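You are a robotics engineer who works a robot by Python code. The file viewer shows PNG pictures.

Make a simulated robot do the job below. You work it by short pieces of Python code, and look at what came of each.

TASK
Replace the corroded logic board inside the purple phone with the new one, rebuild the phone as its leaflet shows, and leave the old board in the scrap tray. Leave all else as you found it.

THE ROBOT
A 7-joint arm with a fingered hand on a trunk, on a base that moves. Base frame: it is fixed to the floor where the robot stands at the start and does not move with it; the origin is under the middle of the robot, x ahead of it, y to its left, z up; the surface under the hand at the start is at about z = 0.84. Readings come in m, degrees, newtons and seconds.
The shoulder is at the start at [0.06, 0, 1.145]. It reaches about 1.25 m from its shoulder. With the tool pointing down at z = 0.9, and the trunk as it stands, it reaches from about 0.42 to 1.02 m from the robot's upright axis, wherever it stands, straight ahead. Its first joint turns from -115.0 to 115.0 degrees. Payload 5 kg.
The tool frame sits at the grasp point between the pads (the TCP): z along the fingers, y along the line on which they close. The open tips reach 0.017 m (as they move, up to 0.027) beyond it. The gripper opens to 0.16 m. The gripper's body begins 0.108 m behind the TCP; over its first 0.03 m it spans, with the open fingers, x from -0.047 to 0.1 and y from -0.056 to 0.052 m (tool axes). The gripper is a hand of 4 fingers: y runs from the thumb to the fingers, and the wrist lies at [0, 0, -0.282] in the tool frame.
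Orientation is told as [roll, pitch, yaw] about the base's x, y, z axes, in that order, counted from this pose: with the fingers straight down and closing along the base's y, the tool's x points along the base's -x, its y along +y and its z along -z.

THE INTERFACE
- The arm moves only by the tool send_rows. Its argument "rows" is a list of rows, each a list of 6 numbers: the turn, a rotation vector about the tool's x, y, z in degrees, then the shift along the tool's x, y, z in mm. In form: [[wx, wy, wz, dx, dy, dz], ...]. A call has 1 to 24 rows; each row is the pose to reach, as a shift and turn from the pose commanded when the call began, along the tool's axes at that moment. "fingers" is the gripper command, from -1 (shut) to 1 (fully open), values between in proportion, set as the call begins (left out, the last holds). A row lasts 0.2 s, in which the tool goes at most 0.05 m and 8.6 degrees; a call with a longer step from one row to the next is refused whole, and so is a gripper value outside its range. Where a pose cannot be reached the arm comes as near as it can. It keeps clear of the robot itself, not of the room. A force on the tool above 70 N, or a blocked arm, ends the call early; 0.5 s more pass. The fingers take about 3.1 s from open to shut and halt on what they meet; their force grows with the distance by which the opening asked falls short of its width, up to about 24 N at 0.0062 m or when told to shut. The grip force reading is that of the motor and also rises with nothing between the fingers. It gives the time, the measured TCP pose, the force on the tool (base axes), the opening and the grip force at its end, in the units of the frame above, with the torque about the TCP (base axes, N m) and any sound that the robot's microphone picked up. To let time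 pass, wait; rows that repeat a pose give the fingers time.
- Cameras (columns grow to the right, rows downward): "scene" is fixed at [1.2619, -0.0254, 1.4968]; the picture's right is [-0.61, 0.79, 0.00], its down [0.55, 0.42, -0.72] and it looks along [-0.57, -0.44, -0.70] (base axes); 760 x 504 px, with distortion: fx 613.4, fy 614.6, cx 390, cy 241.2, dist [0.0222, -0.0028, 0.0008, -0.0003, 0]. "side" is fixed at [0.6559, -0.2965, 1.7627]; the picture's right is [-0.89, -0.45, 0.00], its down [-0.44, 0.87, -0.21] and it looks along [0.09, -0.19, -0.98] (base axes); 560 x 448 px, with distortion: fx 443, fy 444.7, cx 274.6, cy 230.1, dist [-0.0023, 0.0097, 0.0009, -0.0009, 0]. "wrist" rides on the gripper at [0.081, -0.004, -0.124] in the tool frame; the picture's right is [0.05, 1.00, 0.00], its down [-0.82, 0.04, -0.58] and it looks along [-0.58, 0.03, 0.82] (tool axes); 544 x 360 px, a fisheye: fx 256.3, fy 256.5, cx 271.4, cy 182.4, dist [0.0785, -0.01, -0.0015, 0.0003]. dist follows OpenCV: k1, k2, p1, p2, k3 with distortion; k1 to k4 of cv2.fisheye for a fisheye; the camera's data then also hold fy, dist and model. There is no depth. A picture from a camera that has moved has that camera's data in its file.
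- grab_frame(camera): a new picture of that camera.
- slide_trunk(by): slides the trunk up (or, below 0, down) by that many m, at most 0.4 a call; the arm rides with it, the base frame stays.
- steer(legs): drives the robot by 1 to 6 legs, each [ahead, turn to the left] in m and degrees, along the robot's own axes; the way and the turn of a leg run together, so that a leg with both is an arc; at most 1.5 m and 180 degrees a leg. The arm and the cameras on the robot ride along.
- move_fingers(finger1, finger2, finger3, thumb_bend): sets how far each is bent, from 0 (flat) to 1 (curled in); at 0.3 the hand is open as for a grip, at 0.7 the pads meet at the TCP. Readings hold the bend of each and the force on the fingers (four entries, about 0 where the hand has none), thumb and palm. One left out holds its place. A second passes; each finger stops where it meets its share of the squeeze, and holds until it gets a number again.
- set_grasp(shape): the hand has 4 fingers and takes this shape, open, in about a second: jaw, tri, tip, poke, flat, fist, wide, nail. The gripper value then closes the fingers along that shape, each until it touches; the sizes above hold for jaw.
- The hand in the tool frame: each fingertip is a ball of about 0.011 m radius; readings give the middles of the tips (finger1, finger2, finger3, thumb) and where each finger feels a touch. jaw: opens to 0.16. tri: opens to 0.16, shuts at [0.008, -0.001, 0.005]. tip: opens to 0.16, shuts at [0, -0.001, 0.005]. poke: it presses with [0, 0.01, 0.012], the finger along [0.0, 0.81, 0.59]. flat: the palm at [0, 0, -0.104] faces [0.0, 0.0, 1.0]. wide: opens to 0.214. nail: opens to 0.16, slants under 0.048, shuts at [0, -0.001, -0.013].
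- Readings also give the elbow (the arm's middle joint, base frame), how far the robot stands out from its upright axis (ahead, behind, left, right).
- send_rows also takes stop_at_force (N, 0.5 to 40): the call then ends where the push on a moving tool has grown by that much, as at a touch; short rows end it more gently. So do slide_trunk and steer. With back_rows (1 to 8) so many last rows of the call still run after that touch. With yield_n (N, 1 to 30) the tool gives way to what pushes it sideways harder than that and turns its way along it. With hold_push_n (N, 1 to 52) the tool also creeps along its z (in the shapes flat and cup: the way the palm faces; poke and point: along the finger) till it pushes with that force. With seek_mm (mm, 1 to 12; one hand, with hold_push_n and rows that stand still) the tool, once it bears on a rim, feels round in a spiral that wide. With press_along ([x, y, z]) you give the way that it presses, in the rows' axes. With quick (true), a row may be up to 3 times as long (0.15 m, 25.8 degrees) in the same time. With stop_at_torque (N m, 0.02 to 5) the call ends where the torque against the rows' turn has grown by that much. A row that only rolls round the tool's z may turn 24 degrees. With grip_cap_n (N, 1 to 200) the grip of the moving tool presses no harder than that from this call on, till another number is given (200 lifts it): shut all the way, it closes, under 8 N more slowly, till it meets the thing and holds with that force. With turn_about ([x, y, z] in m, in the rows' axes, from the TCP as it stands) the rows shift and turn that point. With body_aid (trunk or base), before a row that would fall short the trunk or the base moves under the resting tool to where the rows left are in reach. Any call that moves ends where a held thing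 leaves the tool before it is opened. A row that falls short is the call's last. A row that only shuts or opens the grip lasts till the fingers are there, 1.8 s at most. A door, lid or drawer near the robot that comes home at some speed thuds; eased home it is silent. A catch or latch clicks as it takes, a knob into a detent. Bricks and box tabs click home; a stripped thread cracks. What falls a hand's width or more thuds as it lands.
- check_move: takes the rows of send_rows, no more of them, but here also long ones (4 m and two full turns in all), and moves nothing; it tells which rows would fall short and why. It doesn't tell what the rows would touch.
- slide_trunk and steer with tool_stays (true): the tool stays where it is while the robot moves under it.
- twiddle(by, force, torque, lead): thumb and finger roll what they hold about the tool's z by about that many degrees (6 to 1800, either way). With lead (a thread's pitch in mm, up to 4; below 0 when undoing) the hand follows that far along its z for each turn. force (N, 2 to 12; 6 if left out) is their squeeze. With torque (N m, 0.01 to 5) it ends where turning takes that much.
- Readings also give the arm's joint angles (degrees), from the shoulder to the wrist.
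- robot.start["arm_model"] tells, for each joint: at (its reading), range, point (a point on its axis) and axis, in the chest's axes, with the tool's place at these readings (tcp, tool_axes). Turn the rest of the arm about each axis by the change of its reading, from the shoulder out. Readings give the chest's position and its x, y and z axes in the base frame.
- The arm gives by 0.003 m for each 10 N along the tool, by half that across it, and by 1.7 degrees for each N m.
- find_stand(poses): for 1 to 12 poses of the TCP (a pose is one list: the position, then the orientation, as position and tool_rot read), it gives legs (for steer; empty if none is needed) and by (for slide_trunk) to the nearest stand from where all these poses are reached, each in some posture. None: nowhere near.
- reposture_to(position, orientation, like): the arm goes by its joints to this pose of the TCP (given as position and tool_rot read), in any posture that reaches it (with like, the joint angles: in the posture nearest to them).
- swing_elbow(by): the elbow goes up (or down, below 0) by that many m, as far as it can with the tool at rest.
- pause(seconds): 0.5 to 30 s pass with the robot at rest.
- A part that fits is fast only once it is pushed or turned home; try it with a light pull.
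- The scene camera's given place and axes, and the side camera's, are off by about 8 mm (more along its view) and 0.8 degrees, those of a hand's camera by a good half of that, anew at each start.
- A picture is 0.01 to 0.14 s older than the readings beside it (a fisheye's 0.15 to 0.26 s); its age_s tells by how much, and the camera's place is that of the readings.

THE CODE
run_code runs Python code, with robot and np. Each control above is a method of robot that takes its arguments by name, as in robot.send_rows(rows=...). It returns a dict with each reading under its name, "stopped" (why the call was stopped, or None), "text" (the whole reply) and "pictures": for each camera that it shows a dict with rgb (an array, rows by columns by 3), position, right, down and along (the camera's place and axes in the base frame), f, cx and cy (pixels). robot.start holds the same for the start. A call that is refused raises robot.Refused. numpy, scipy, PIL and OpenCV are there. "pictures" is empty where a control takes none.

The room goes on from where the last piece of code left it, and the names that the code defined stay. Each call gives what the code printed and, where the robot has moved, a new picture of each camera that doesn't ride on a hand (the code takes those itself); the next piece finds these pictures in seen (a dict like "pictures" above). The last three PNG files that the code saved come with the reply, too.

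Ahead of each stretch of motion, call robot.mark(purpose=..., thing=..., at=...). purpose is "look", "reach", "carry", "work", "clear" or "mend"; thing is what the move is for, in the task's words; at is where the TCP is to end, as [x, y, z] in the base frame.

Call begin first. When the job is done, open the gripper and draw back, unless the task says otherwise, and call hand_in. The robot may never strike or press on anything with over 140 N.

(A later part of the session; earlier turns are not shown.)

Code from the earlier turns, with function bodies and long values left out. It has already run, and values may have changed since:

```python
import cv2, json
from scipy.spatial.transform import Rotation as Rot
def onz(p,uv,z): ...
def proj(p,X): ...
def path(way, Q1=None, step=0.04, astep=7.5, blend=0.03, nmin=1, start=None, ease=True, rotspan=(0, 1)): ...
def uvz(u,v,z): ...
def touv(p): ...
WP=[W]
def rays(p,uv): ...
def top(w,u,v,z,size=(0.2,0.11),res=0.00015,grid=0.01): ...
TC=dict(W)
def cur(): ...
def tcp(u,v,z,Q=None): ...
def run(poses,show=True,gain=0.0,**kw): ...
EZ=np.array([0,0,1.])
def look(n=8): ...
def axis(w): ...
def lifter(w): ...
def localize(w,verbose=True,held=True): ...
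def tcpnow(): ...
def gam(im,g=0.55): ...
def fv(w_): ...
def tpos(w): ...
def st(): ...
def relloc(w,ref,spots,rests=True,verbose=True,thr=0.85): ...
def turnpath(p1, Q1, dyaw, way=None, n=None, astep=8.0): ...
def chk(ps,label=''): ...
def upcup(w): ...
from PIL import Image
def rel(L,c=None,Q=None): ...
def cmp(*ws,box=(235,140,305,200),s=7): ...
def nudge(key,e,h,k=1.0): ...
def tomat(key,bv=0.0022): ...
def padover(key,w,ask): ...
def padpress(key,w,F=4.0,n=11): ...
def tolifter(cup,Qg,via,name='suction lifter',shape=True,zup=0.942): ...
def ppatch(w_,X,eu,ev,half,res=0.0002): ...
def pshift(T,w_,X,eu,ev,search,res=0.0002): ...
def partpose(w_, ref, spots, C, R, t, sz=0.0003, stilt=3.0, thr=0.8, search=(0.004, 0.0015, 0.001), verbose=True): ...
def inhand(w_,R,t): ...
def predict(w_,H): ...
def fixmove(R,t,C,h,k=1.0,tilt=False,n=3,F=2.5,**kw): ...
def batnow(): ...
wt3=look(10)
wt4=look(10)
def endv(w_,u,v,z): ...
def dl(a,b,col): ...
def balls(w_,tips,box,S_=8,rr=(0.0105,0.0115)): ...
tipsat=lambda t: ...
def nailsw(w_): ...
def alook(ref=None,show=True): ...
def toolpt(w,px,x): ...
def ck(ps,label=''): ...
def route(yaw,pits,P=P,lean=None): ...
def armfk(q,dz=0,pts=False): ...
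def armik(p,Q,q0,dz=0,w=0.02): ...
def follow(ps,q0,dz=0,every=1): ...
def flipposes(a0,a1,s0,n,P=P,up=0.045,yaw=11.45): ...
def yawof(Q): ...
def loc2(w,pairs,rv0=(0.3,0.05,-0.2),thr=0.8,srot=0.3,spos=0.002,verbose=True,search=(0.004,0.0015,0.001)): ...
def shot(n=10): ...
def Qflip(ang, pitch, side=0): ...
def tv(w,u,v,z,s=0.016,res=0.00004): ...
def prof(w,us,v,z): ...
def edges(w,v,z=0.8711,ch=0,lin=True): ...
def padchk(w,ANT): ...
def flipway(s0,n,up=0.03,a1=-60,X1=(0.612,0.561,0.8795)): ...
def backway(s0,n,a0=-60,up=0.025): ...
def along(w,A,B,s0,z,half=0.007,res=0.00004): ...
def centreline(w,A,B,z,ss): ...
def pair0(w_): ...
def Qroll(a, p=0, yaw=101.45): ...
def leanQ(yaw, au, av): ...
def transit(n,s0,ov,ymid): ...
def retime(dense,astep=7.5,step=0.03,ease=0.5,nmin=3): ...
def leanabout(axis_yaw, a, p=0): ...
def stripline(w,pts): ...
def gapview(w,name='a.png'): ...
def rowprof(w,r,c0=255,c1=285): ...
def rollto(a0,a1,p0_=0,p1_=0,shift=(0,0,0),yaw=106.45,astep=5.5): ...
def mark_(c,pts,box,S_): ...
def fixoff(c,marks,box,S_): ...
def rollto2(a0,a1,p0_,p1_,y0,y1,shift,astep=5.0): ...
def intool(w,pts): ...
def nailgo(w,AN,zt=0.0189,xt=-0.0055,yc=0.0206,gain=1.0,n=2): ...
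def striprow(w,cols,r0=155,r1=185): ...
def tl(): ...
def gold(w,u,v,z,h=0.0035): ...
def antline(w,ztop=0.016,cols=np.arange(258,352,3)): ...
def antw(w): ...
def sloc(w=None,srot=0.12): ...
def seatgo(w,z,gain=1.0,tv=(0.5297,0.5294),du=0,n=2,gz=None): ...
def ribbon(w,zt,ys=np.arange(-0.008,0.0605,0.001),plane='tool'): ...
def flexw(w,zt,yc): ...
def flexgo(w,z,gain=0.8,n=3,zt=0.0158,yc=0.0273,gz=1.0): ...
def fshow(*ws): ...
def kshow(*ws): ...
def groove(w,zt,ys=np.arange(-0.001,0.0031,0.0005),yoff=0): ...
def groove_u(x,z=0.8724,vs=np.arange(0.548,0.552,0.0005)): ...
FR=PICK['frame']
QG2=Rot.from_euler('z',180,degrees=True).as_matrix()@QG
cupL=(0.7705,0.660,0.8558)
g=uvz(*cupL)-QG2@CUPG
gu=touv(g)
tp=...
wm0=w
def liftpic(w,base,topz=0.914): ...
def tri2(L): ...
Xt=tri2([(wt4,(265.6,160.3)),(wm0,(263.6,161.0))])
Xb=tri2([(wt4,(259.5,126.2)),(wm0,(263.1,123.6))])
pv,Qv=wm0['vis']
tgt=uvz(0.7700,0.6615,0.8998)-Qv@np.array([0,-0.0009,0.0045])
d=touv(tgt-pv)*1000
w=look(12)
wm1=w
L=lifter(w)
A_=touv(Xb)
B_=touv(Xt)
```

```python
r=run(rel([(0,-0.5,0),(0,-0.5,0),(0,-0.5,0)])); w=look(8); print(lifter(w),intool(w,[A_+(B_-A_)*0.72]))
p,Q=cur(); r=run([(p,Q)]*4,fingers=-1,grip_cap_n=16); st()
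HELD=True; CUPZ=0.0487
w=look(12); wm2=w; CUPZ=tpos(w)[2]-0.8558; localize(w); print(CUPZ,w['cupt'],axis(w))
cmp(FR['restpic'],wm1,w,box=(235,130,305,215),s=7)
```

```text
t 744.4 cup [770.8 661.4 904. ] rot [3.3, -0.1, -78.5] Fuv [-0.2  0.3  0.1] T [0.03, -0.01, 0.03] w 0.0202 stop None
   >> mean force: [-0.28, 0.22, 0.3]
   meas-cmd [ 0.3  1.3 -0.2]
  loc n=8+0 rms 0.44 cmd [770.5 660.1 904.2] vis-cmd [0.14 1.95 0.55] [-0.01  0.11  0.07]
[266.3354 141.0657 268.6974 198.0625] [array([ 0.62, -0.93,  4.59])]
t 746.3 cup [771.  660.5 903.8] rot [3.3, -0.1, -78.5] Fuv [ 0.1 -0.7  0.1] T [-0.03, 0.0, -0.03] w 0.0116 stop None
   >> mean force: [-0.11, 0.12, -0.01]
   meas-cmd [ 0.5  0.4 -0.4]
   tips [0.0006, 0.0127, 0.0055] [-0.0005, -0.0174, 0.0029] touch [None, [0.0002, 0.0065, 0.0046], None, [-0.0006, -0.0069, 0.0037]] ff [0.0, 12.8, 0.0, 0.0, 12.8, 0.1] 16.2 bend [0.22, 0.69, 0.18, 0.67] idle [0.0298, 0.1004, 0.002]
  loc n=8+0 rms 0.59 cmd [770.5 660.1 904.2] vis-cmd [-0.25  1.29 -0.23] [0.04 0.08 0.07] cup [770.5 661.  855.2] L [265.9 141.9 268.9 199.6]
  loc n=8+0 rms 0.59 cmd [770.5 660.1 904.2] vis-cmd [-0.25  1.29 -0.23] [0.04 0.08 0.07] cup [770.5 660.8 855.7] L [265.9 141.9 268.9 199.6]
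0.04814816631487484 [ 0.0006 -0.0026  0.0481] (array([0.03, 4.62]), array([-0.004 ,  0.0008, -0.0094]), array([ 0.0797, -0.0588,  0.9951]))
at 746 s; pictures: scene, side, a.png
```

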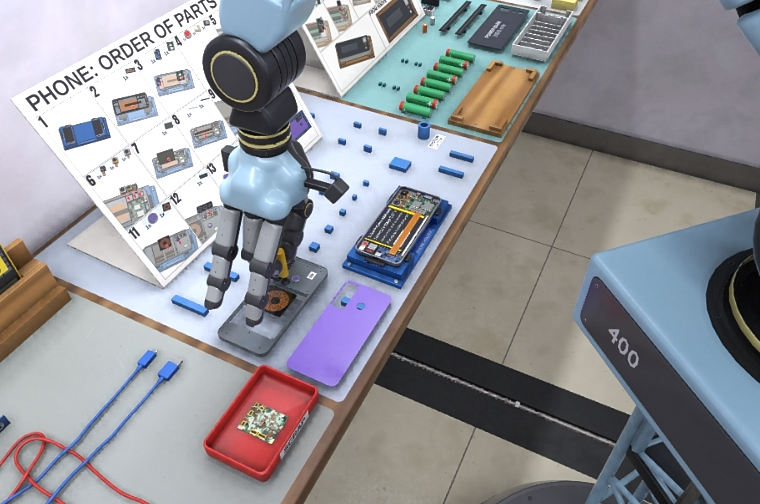

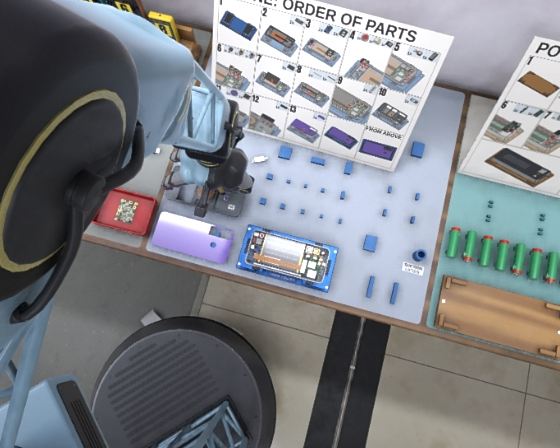

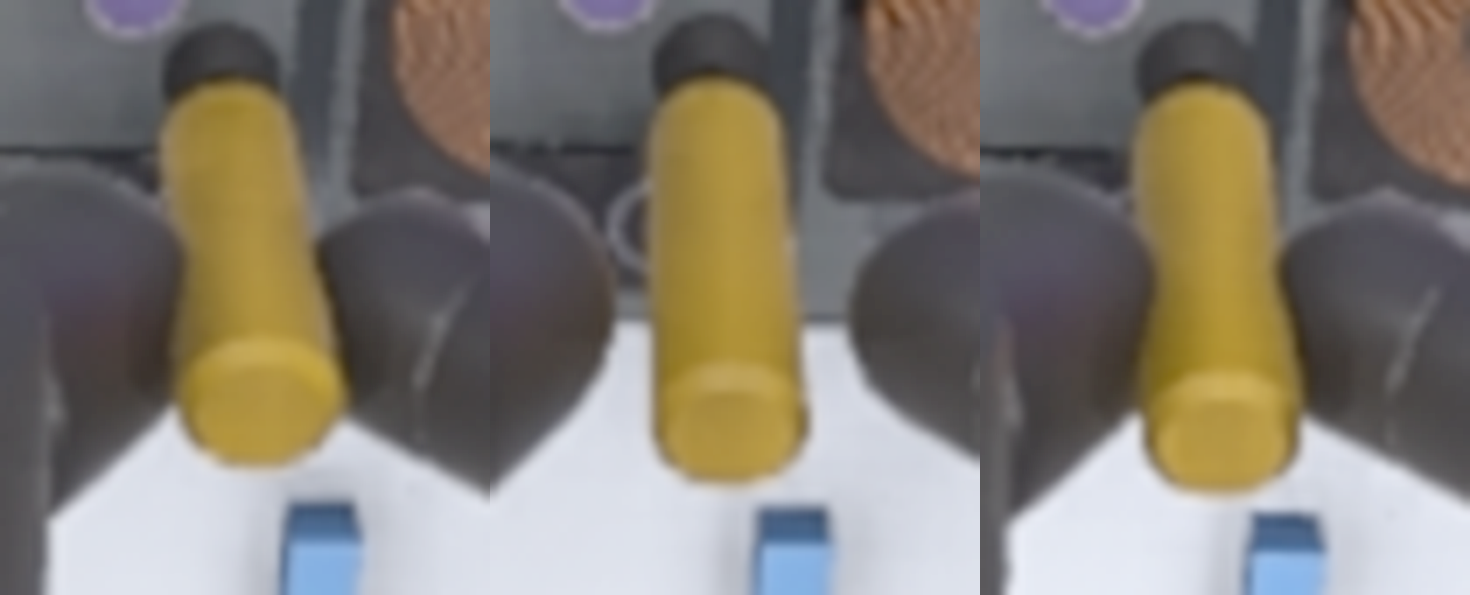

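```python
CUP=w['cupt'].copy(); QL=cur()[1].copy(); upcup(w)
for i in range(16,24): x=WP[i]; print(i,(touv(x['tcp'][0])*1000).round(1),(tpos(x)*1000).round(2), round(yawof(x['tcp'][1]),1))
Image.fromarray(np.vstack([gam(top(WP[29],0.602,0.560,0.8737,size=(0.19,0.095),res=0.000125),0.7),gam(top(wm0,0.602+0.2035,0.560+0.0925,0.8558,size=(0.19,0.095),res=0.000125),0.7)])).save('a.png')
```

```text
cup [770.45 660.75 855.73] cmd [770.77 659.51 855.96]
16 [806.6 546.2 897.9] [805.91 547.47 899.87] -78.6
17 [802.5 546.2 897.6] [801.4  547.84 900.52] -78.7
18 [802.5 546.2 904.1] [801.21 548.23 904.4 ] -78.7
19 [794.3 546.2 898. ] [792.82 547.24 899.49] -79.0
20 [794.3 546.2 904.5] [793.2  547.34 904.3 ] -79.0
21 [550.9 586.7 945. ] [550.17 586.15 946.53] -78.6
22 [550.9 586.7 945. ] [550.18 586.17 946.53] -78.6
23 [550.9 586.7 945. ] [549.67 585.8  946.47] -78.6
at 746 s; pictures: a.png
```

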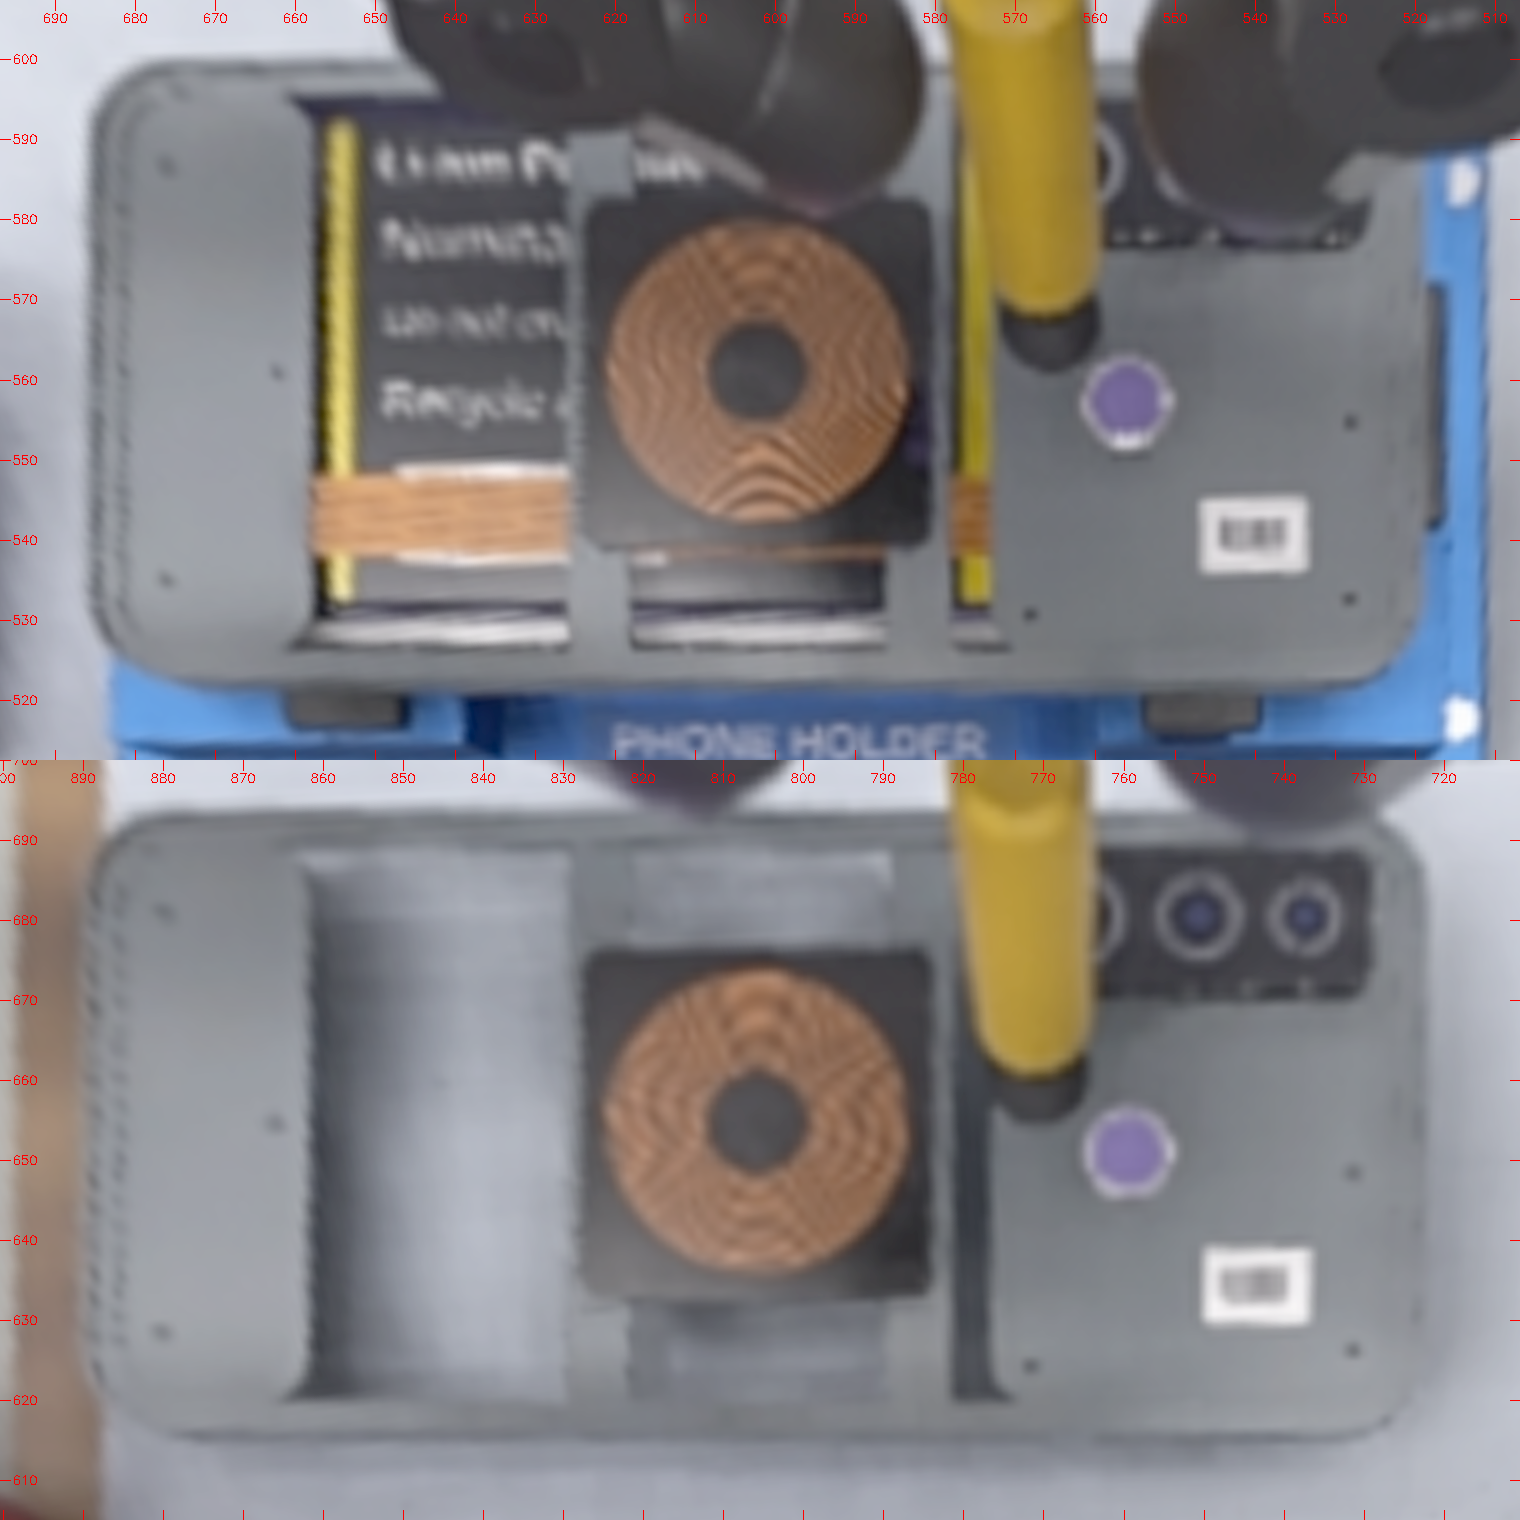

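```python
SPF=[(0.5403,0.5407,0.8737,0.0085),(0.5562,0.5573,0.8742,0.006),(0.6023,0.561,0.8744,0.008),(0.5282,0.5547,0.8737,0.003),(0.5284,0.5327,0.8737,0.003),(0.5682,0.5308,0.8737,0.0025),(0.6635,0.5609,0.8737,0.0028),(0.6763,0.5349,0.8737,0.003),(0.6763,0.5868,0.8737,0.003),(0.6155,0.548,0.8744,0.005),(0.589,0.548,0.8744,0.005),(0.6155,0.574,0.8744,0.005),(0.589,0.574,0.8744,0.005)]
CF=uvz(0.6023,0.561,0.8737); RF=WP[29]
R_,t_=partpose(wm0,RF,SPF,CF,np.eye(3),CF+uvz(0.2035,0.0935,-0.0179))
R_,t_=partpose(wm2,RF,SPF,CF,R_,t_); HP=inhand(wm2,R_,t_)
robot.mark(purpose='carry',thing='inner frame',at=list(tcp(0.5668,0.567,0.8737)))
r=run(rel([(0,0,1.5),(0,0,5),(0,0,11),(0,0,18),(0,0,18),(0,0,18)])); st()
w=look(12); wm3=w
R_,t_=predict(w,HP); print((touv(t_)*1000).round(1))
R_,t_=partpose(w,RF,SPF,CF,R_,t_,sz=0.002,search=(0.005,0.002,0.001))
Image.fromarray(gam(w['rgb'],0.8)).resize((1088,720),Image.LANCZOS).save('b.png')
```

```text
part n=13 rms 2.16 off [203.33  93.17 -16.81] normal u,v [0.11 0.75] yaw -0.01
   part n=13 rms 3.15 off [203.12  92.91 -16.42] normal u,v [ 0.42 -0.11] yaw -0.50
t 747.6 cup [770.6 661.1 873.5] rot [3.3, -0.2, -78.5] Fuv [0.1 0.2 0.2] T [-0.02, -0.04, 0.0] w 0.0116 stop None
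   >> mean force: [0.0, -0.28, -0.69]
   meas-cmd [-0.1  1.5 -0.5]
   tips [0.0006, 0.0127, 0.0055] [-0.0005, -0.0174, 0.0029] touch [None, [0.0002, 0.0057, 0.0056], None, [-0.0005, -0.007, 0.0045]] ff [0.0, 12.9, 0.0, 0.0, 12.8, 0.0] 16.0 bend [0.24, 0.69, 0.18, 0.67] idle [0.0299, 0.0979, 0.004]
  loc n=10+0 rms 2.94 cmd [770.8 659.5 874. ] vis-cmd [0.27 1.75 0.27] [0.04 0.07 0.09] cup [770.9 661.3 874.2] L [265.7 142.  269.  199.4]
[806.  654.4 875.8]
   part n=12 rms 2.46 off [203.31  93.55   0.83] normal u,v [1.7  0.08] yaw -0.23
at 748 s; pictures: scene, side, b.png
```

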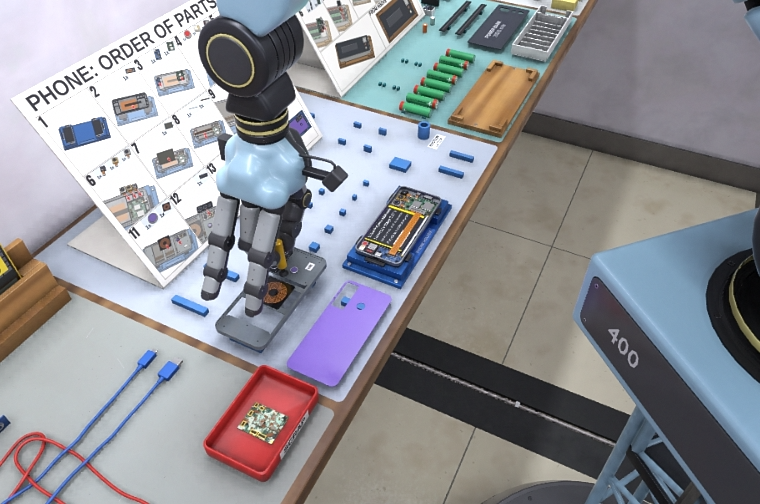

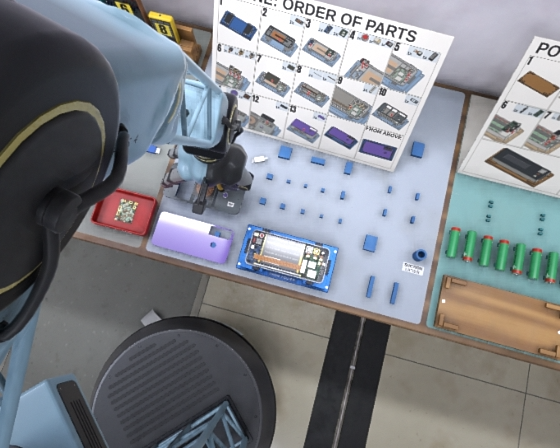

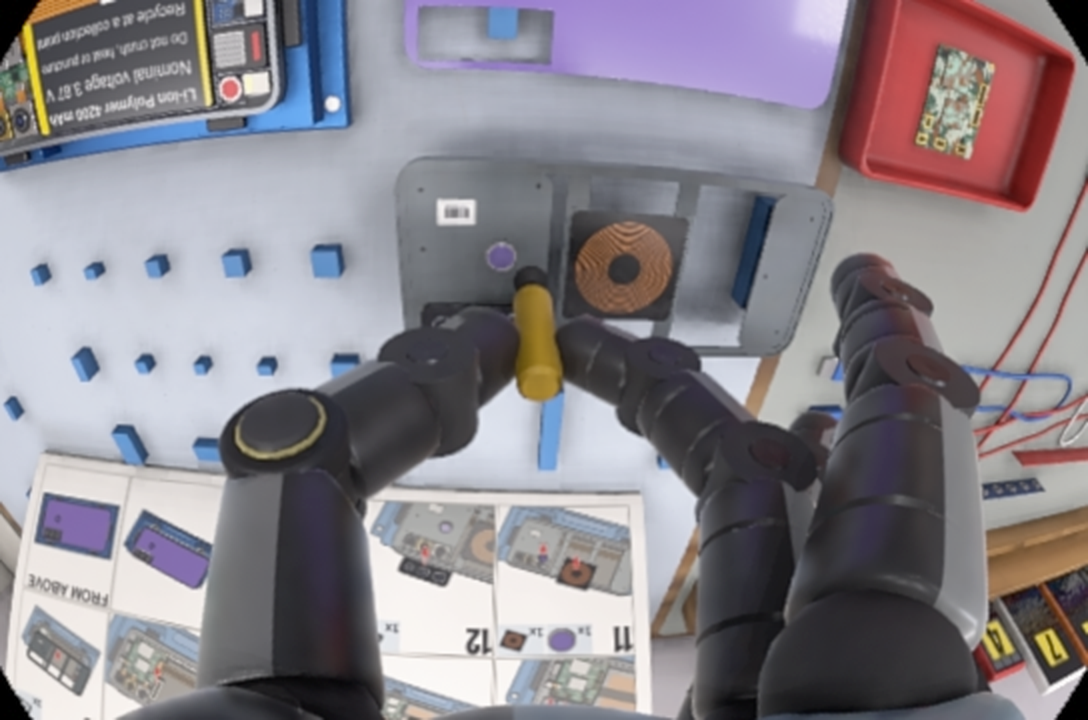

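```python
HP=inhand(wm3,R_,t_)
def partgoal(w,HP,C,h,Rd=np.eye(3)):
    pv,Qv=w['vis']; pc,Qc=cur(); Qd=Rd@HP[0].T; pd=C+EZ*h-Qd@HP[1]
    Qn=Qd@Qv.T@Qc; X=pd+Qd@HP[1]; Xc=(pc+Qc@HP[1])+(X-(pv+Qv@HP[1])); return Xc-Qn@HP[1],Qn
pg,Qg=partgoal(wm3,HP,CF,0.011); gq=touv(pg); print(gq,Rot.from_matrix(Qg@cur()[1].T).as_rotvec(degrees=True))
c=tcpnow()
ps=path([uvz(c[0]-0.006,c[1]-0.003,0.945),uvz(gq[0]+0.008,gq[1]+0.004,0.945),pg+uvz(0.0005,0.0008,0)],Qg,step=0.022,blend=0.02,rotspan=(0,0.6)); print(len(ps)); chk(ps)
r=run(ps+ps[-1:]*2); st()
SPH=[(0.59,0.5196,0.8498,0.005),(0.605,0.5196,0.8498,0.005),(0.62,0.5196,0.8498,0.005),(0.5074,0.5227,0.8505,0.004),(0.507,0.5984,0.85,0.004),(0.695,0.5227,0.8505,0.004),(0.695,0.5984,0.8505,0.004),(0.5525,0.5212,0.868,0.003),(0.5394,0.5212,0.868,0.003),(0.6505,0.5212,0.868,0.003),(0.663,0.5212,0.868,0.003)]
w=look(14); wm4=w; relloc(w,RF,SPH)
R_,t_=predict(w,HP); R_,t_=partpose(w,RF,SPF,CF,R_,t_,sz=0.002)
Image.fromarray(gam(w['rgb'],0.8)).resize((1088,720),Image.LANCZOS).save('b.png')
```

```text
[0.5658 0.5667 0.9313] [ 0.2575 -1.6784  0.2278]
18
 every row is in reach
t 751.7 cup [568.  566.5 883.6] rot [4.8, 0.0, -78.4] Fuv [ 0.6 -0.7  0.8] T [0.01, 0.0, 0.0] w 0.0116 stop None
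   >> mean force: [-0.28, -0.18, -0.78]
   meas-cmd [ 0.3 -0.3  0.5]
   tips [0.0006, 0.0127, 0.0055] [-0.0005, -0.0174, 0.0029] touch [None, [0.0004, 0.0066, 0.0051], None, [-0.0005, -0.007, 0.0042]] ff [0.0, 13.0, 0.0, 0.0, 12.8, 0.0] 15.9 bend [0.24, 0.69, 0.18, 0.67] idle [0.0299, 0.0979, 0.004]
  loc n=9+0 rms 0.83 cmd [568.  566.9 883.1] vis-cmd [0.2  0.79 0.58] [ 0.1  0.2 -0.1] cup [568.  567.8 883.7] L [265.6 142.1 269.  199.4]
  rel n=8+10 rms 3.73 tcp [566.31 567.92 932.24] vis-cmd [-0.01  0.46  0.93] [0.09 0.05 0.01]
   part n=13 rms 2.37 off [ 0.03 -0.34 11.39] normal u,v [ 0.24 -0.38] yaw -0.09
at 752 s; pictures: scene, side, b.png
```

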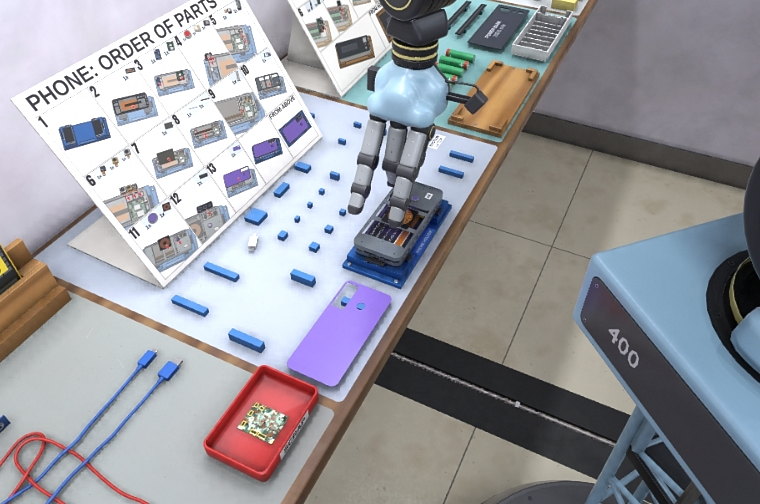

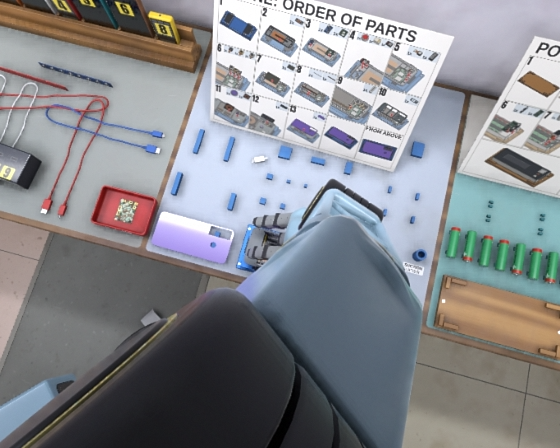

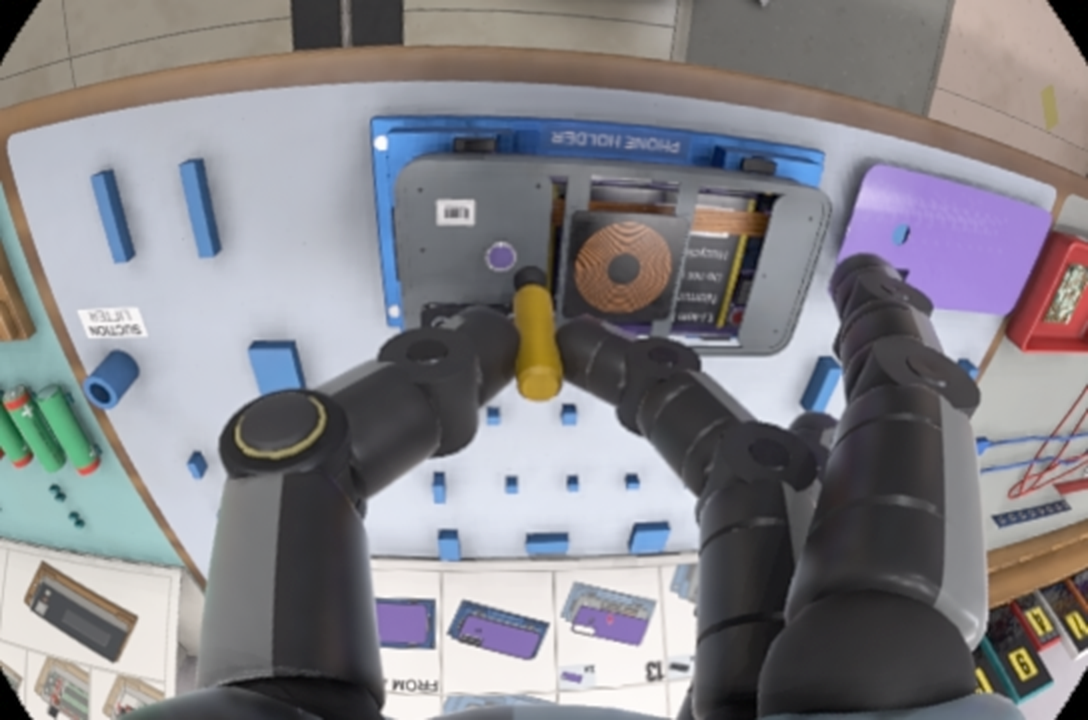

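```python
SPH=[(0.59,0.5196,0.8498,0.004),(0.605,0.5196,0.8498,0.004),(0.62,0.5196,0.8498,0.004),(0.5074,0.5227,0.8505,0.004),(0.507,0.5984,0.85,0.004),(0.6965,0.5165,0.8505,0.003),(0.5035,0.515,0.85,0.004),(0.546,0.5165,0.868,0.003),(0.657,0.5165,0.868,0.003)]
def floc(w=None,sz=0.002):
    global HP
    w=w or look(14); relloc(w,RF,SPH); R,t=predict(w,HP); R,t=partpose(w,RF,SPF,CF,R,t,sz=sz); return w,R,t
w,R_,t_=floc(wm4)
def partmove(w,R,t,C,h,gain=0.8,gt=0.8,n=3):
    pv,Qv=w['vis']; pc,Qc=cur(); arm=Qv.T@(t-pv); X=pc+Qc@arm; d=C+EZ*h-t; d[:2]*=gain; rv=Rot.from_matrix(R.T).as_rotvec()*[gt,gt,1]; out=[]
    print('   move',(touv(d)*1000).round(2),np.degrees(rv).round(2))
    for f in list(np.arange(1,n+1)/n)+[1,1]:
        fl=min(1,f*1.6); Qn=Rot.from_rotvec(rv*fl).as_matrix()@Qc; out.append((X+d*[fl,fl,f]-Qn@arm,Qn))
    return out
r=run(partmove(w,R_,t_,CF,0.0055,gt=0.6),stop_at_force=2.3); st()
w,R_,t_=floc(); wm5=w
def fcmp(ws,hs):
    Image.fromarray(np.vstack([gam(top(x,0.602,0.555,0.8737+h,size=(0.19,0.085),res=0.000125),0.7) for x,h in zip(ws,hs)])).save('a.png')
fcmp([RF,w],[0,touv(t_-CF)[2]])
```

```text
rel n=8+7 rms 1.08 tcp [566.35 568.22 932.02] vis-cmd [0.03 0.76 0.71] [ 0.12  0.1  -0.02]
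   part n=13 rms 2.37 off [ 0.05 -0.06 11.14] normal u,v [ 0.28 -0.34] yaw -0.12
   move [-0.04  0.05 -5.64] [ 0.23 -0.13  0.12]
t 752.9 cup [567.  566.1 877.2] rot [4.8, 0.0, -78.4] Fuv [ 0.1  0.2 -0.4] T [0.01, -0.03, 0.0] w 0.0116 stop None
   >> mean force: [-0.24, 0.06, -0.13]
   meas-cmd [-0.6 -1.  -0.1]
   tips [0.0006, 0.0127, 0.0055] [-0.0005, -0.0174, 0.0029] touch [None, [0.0003, 0.0063, 0.0051], None, [-0.0002, -0.0076, 0.0042]] ff [0.1, 12.9, 0.1, 0.0, 12.9, 0.0] 16.2 bend [0.24, 0.69, 0.18, 0.67] idle [0.0299, 0.0979, 0.004]
  loc n=9+0 rms 0.64 cmd [568.  567.  877.4] vis-cmd [0.23 1.07 0.17] [-0.23  0.4  -0.22] cup [568.  568.2 877.5] L [265.6 142.1 269.  199.4]
  rel n=8+8 rms 1.03 tcp [566.53 568.57 926.17] vis-cmd [0.38 0.81 0.63] [-0.11  0.29 -0.18]
   part n=13 rms 2.39 off [0.18 0.3  5.25] normal u,v [ 0.35 -0.4 ] yaw -0.14
at 753 s; pictures: scene, side, a.png
```

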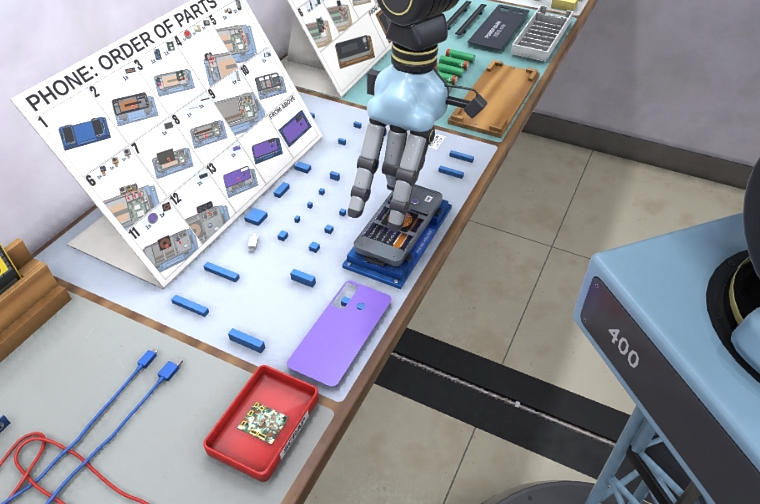

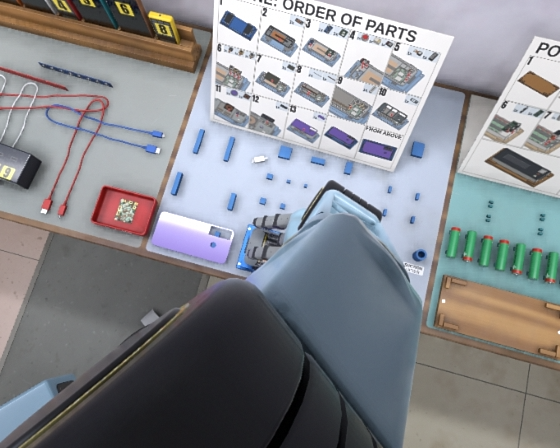

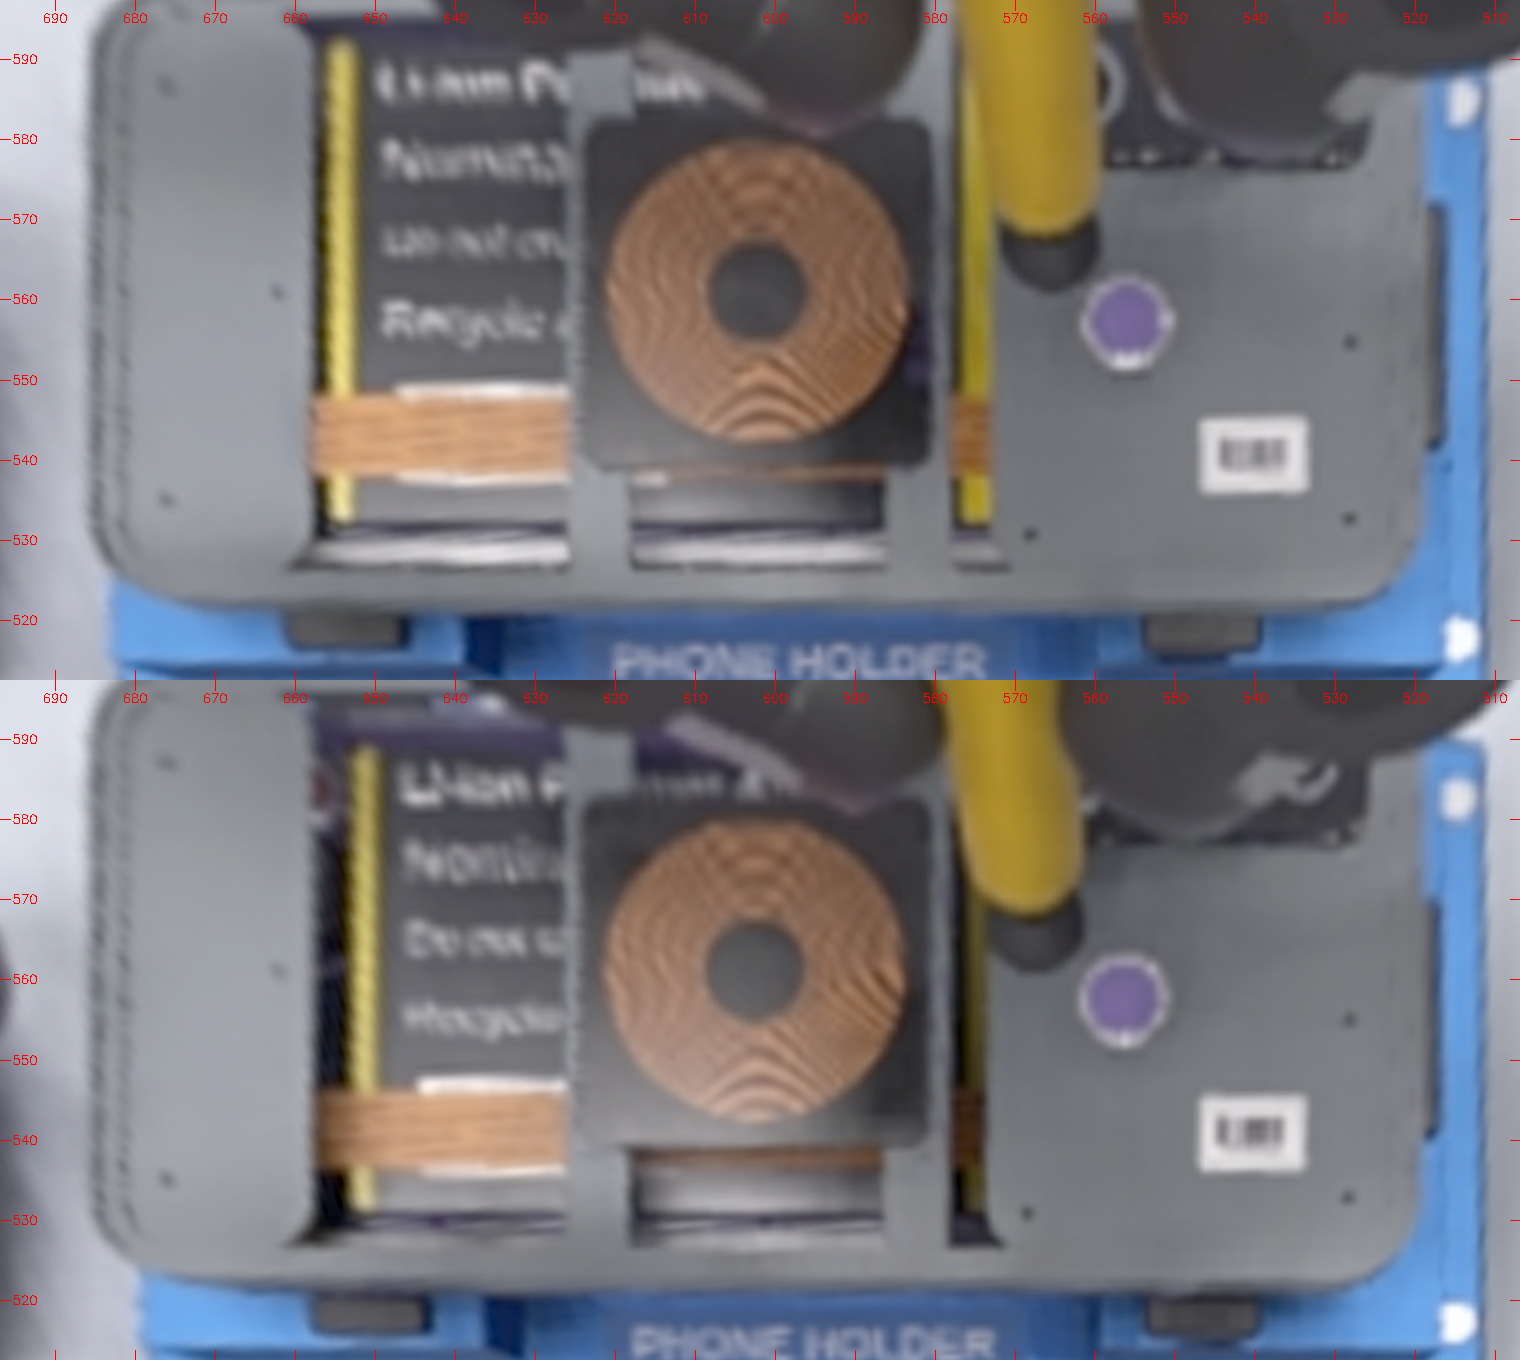

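```python
robot.mark(purpose='work',thing='inner frame',at=list(tcp(0.5678,0.567,0.872,cur()[1])))
r=run(partmove(w,R_,t_,CF,0.0002,gain=0.6,gt=0.3,n=7),stop_at_force=2.8); st()
w,R_,t_=floc(); wm6=w; fcmp([RF,w],[0,touv(t_-CF)[2]])
```

```text
move [-0.11 -0.18 -5.05] [ 0.14 -0.08  0.14]
t 754.9 cup [568.1 567.  872.3] rot [5.3, 0.3, -77.8] Fuv [ 0.8 -0.4  0.8] T [0.0, 0.01, -0.02] w 0.0116 stop None
   >> mean force: [0.25, -0.61, 0.65]
   meas-cmd [0.3 0.1 0.1]
   tips [0.0006, 0.0127, 0.0055] [-0.0005, -0.0174, 0.0029] touch [None, [0.0005, 0.0063, 0.0042], None, [-0.0002, -0.0059, 0.0045]] ff [0.1, 13.1, 0.0, 0.0, 13.1, 0.1] 15.7 bend [0.24, 0.69, 0.18, 0.67] idle [0.0299, 0.0979, 0.004]
  loc n=9+0 rms 0.42 cmd [567.9 566.9 872.2] vis-cmd [-0.34  0.22  1.02] [0.05 0.   0.14] cup [567.7 567.7 873.3] L [266.  142.6 269.  199.6]
  rel n=8+7 rms 0.81 tcp [565.32 567.93 921.68] vis-cmd [-0.66  0.17  1.27] [ 0.13 -0.12  0.18]
   part n=12 rms 2.01 off [-0.38 -0.35  1.19] normal u,v [-0.19  0.25] yaw 0.00
at 755 s; pictures: scene, side, a.png
```

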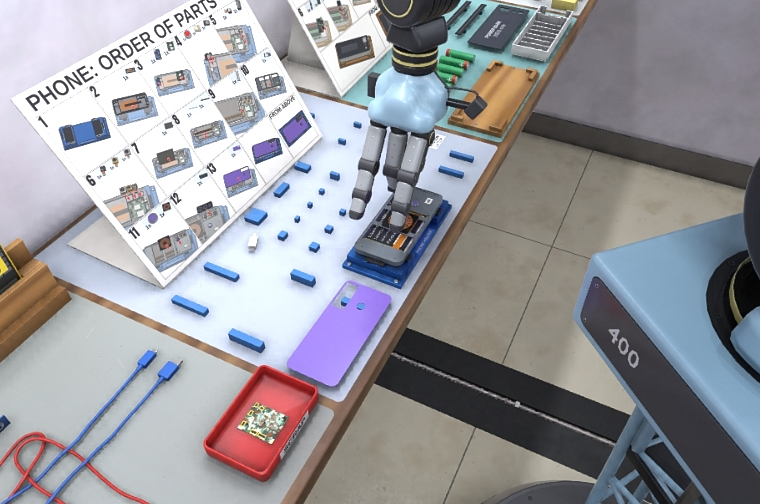

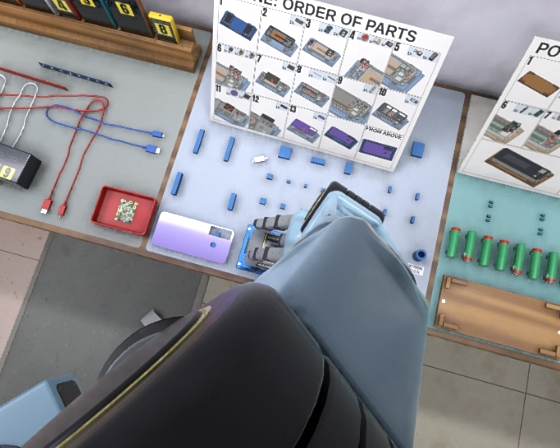

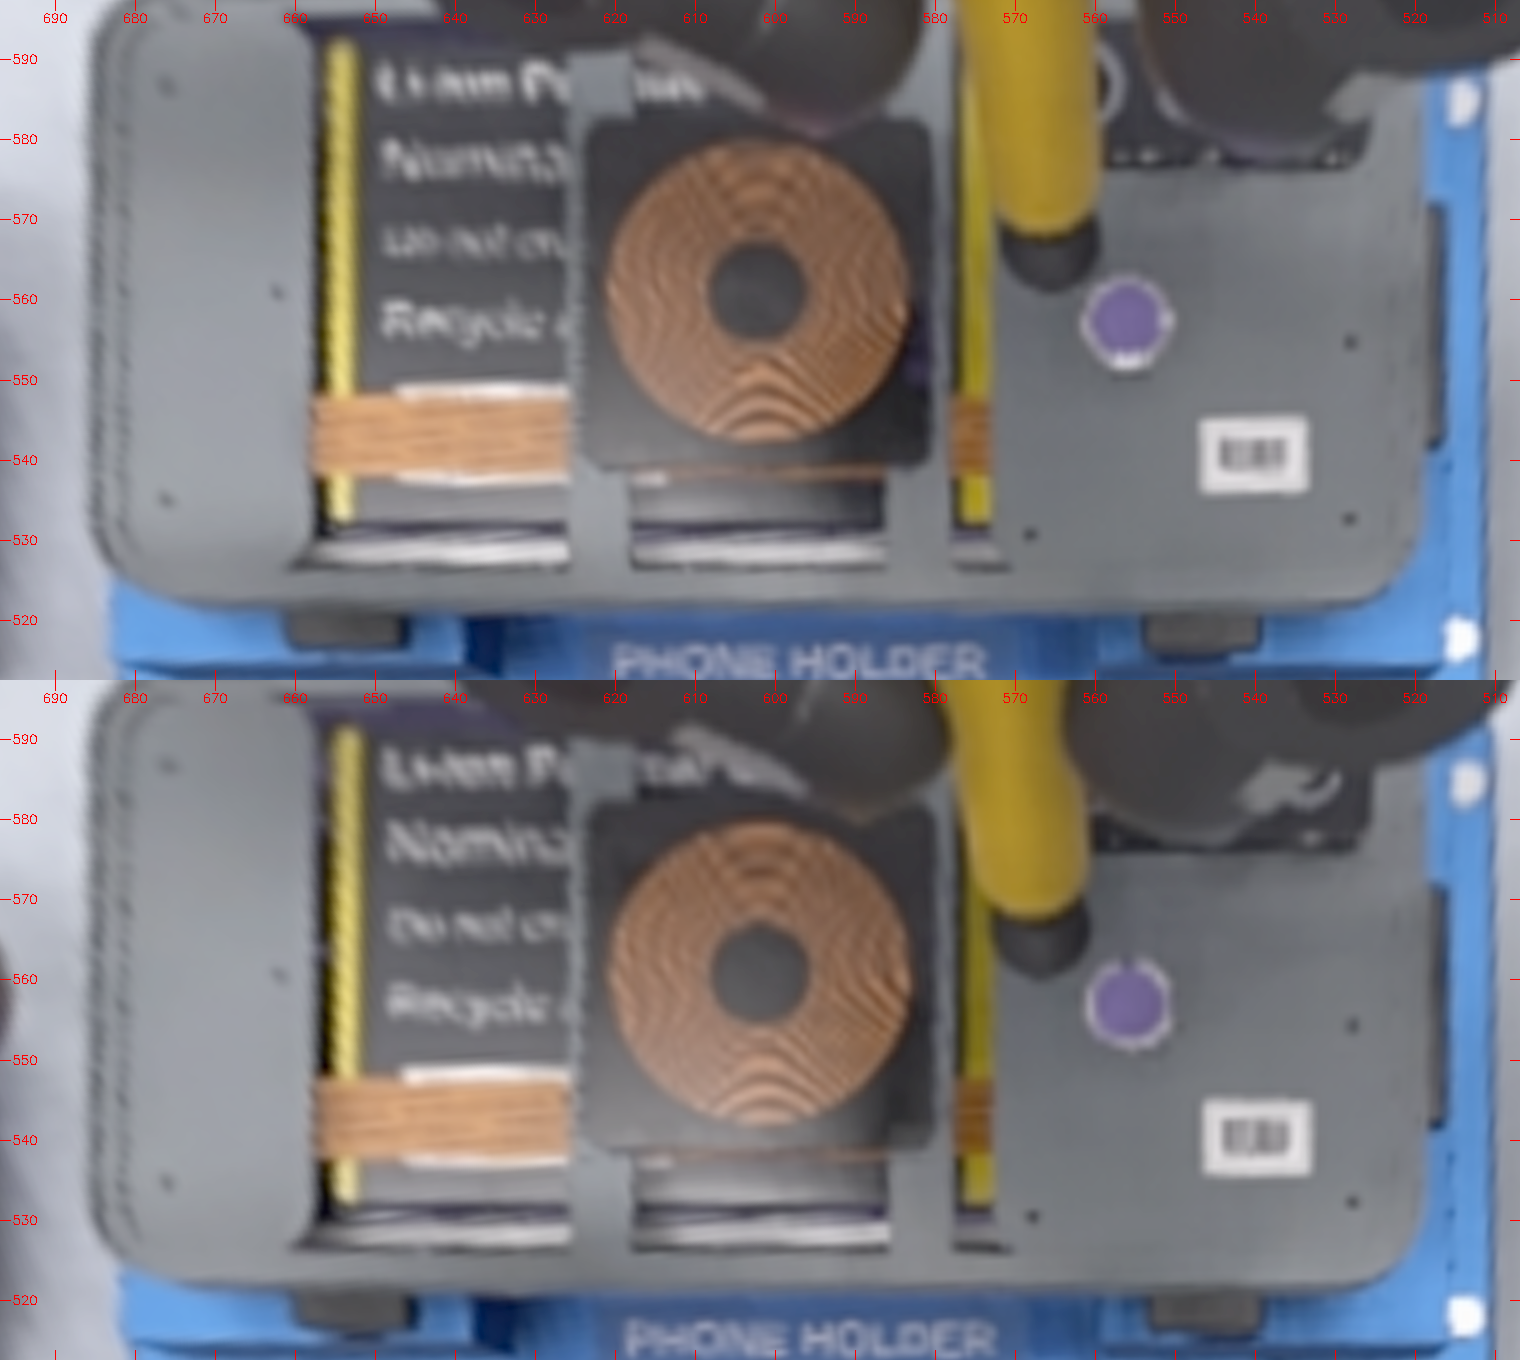

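```python
r=run(rel([(0.15,0.15,-0.5),(0.2,0.2,-1.0),(0.2,0.2,-1.5),(0.2,0.2,-2.0),(0.2,0.2,-2.5),(0.2,0.2,-2.5),(0.2,0.2,-2.5)]),stop_at_force=7.0); st()
w,R_,t_=floc(); wm7=w; fcmp([RF,w],[0,0])
```

```text
t 756.5 cup [569.2 566.3 872.1] rot [5.3, 0.3, -77.8] Fuv [-0.2  0.1  1.5] T [0.03, 0.0, 0.03] w 0.0116 stop None
   >> mean force: [-0.47, 0.11, 2.41]
   meas-cmd [ 1.2 -0.7  2.4]
   tips [0.0006, 0.0127, 0.0055] [-0.0005, -0.0174, 0.0029] touch [None, [-0.0002, 0.0054, 0.0042], None, [0.0, -0.0065, 0.0044]] ff [0.0, 13.5, 0.0, 0.0, 13.6, 0.1] 16.0 bend [0.24, 0.69, 0.18, 0.67] idle [0.0299, 0.0979, 0.004]
  loc n=10+0 rms 2.79 cmd [568.1 567.1 869.7] vis-cmd [-0.31  1.13  2.34] [-0.01  0.02  0.18] cup [567.6 568.3 872.1] L [265.7 142.  269.2 199.9]
  rel n=8+7 rms 0.91 tcp [565.72 569.06 920.55] vis-cmd [-0.45  1.1   2.64] [ 0.09 -0.06  0.19]
   part n=13 rms 2.24 off [-0.23  0.03  0.5 ] normal u,v [-0.81  0.45] yaw 0.22
at 757 s; pictures: scene, side, a.png
```

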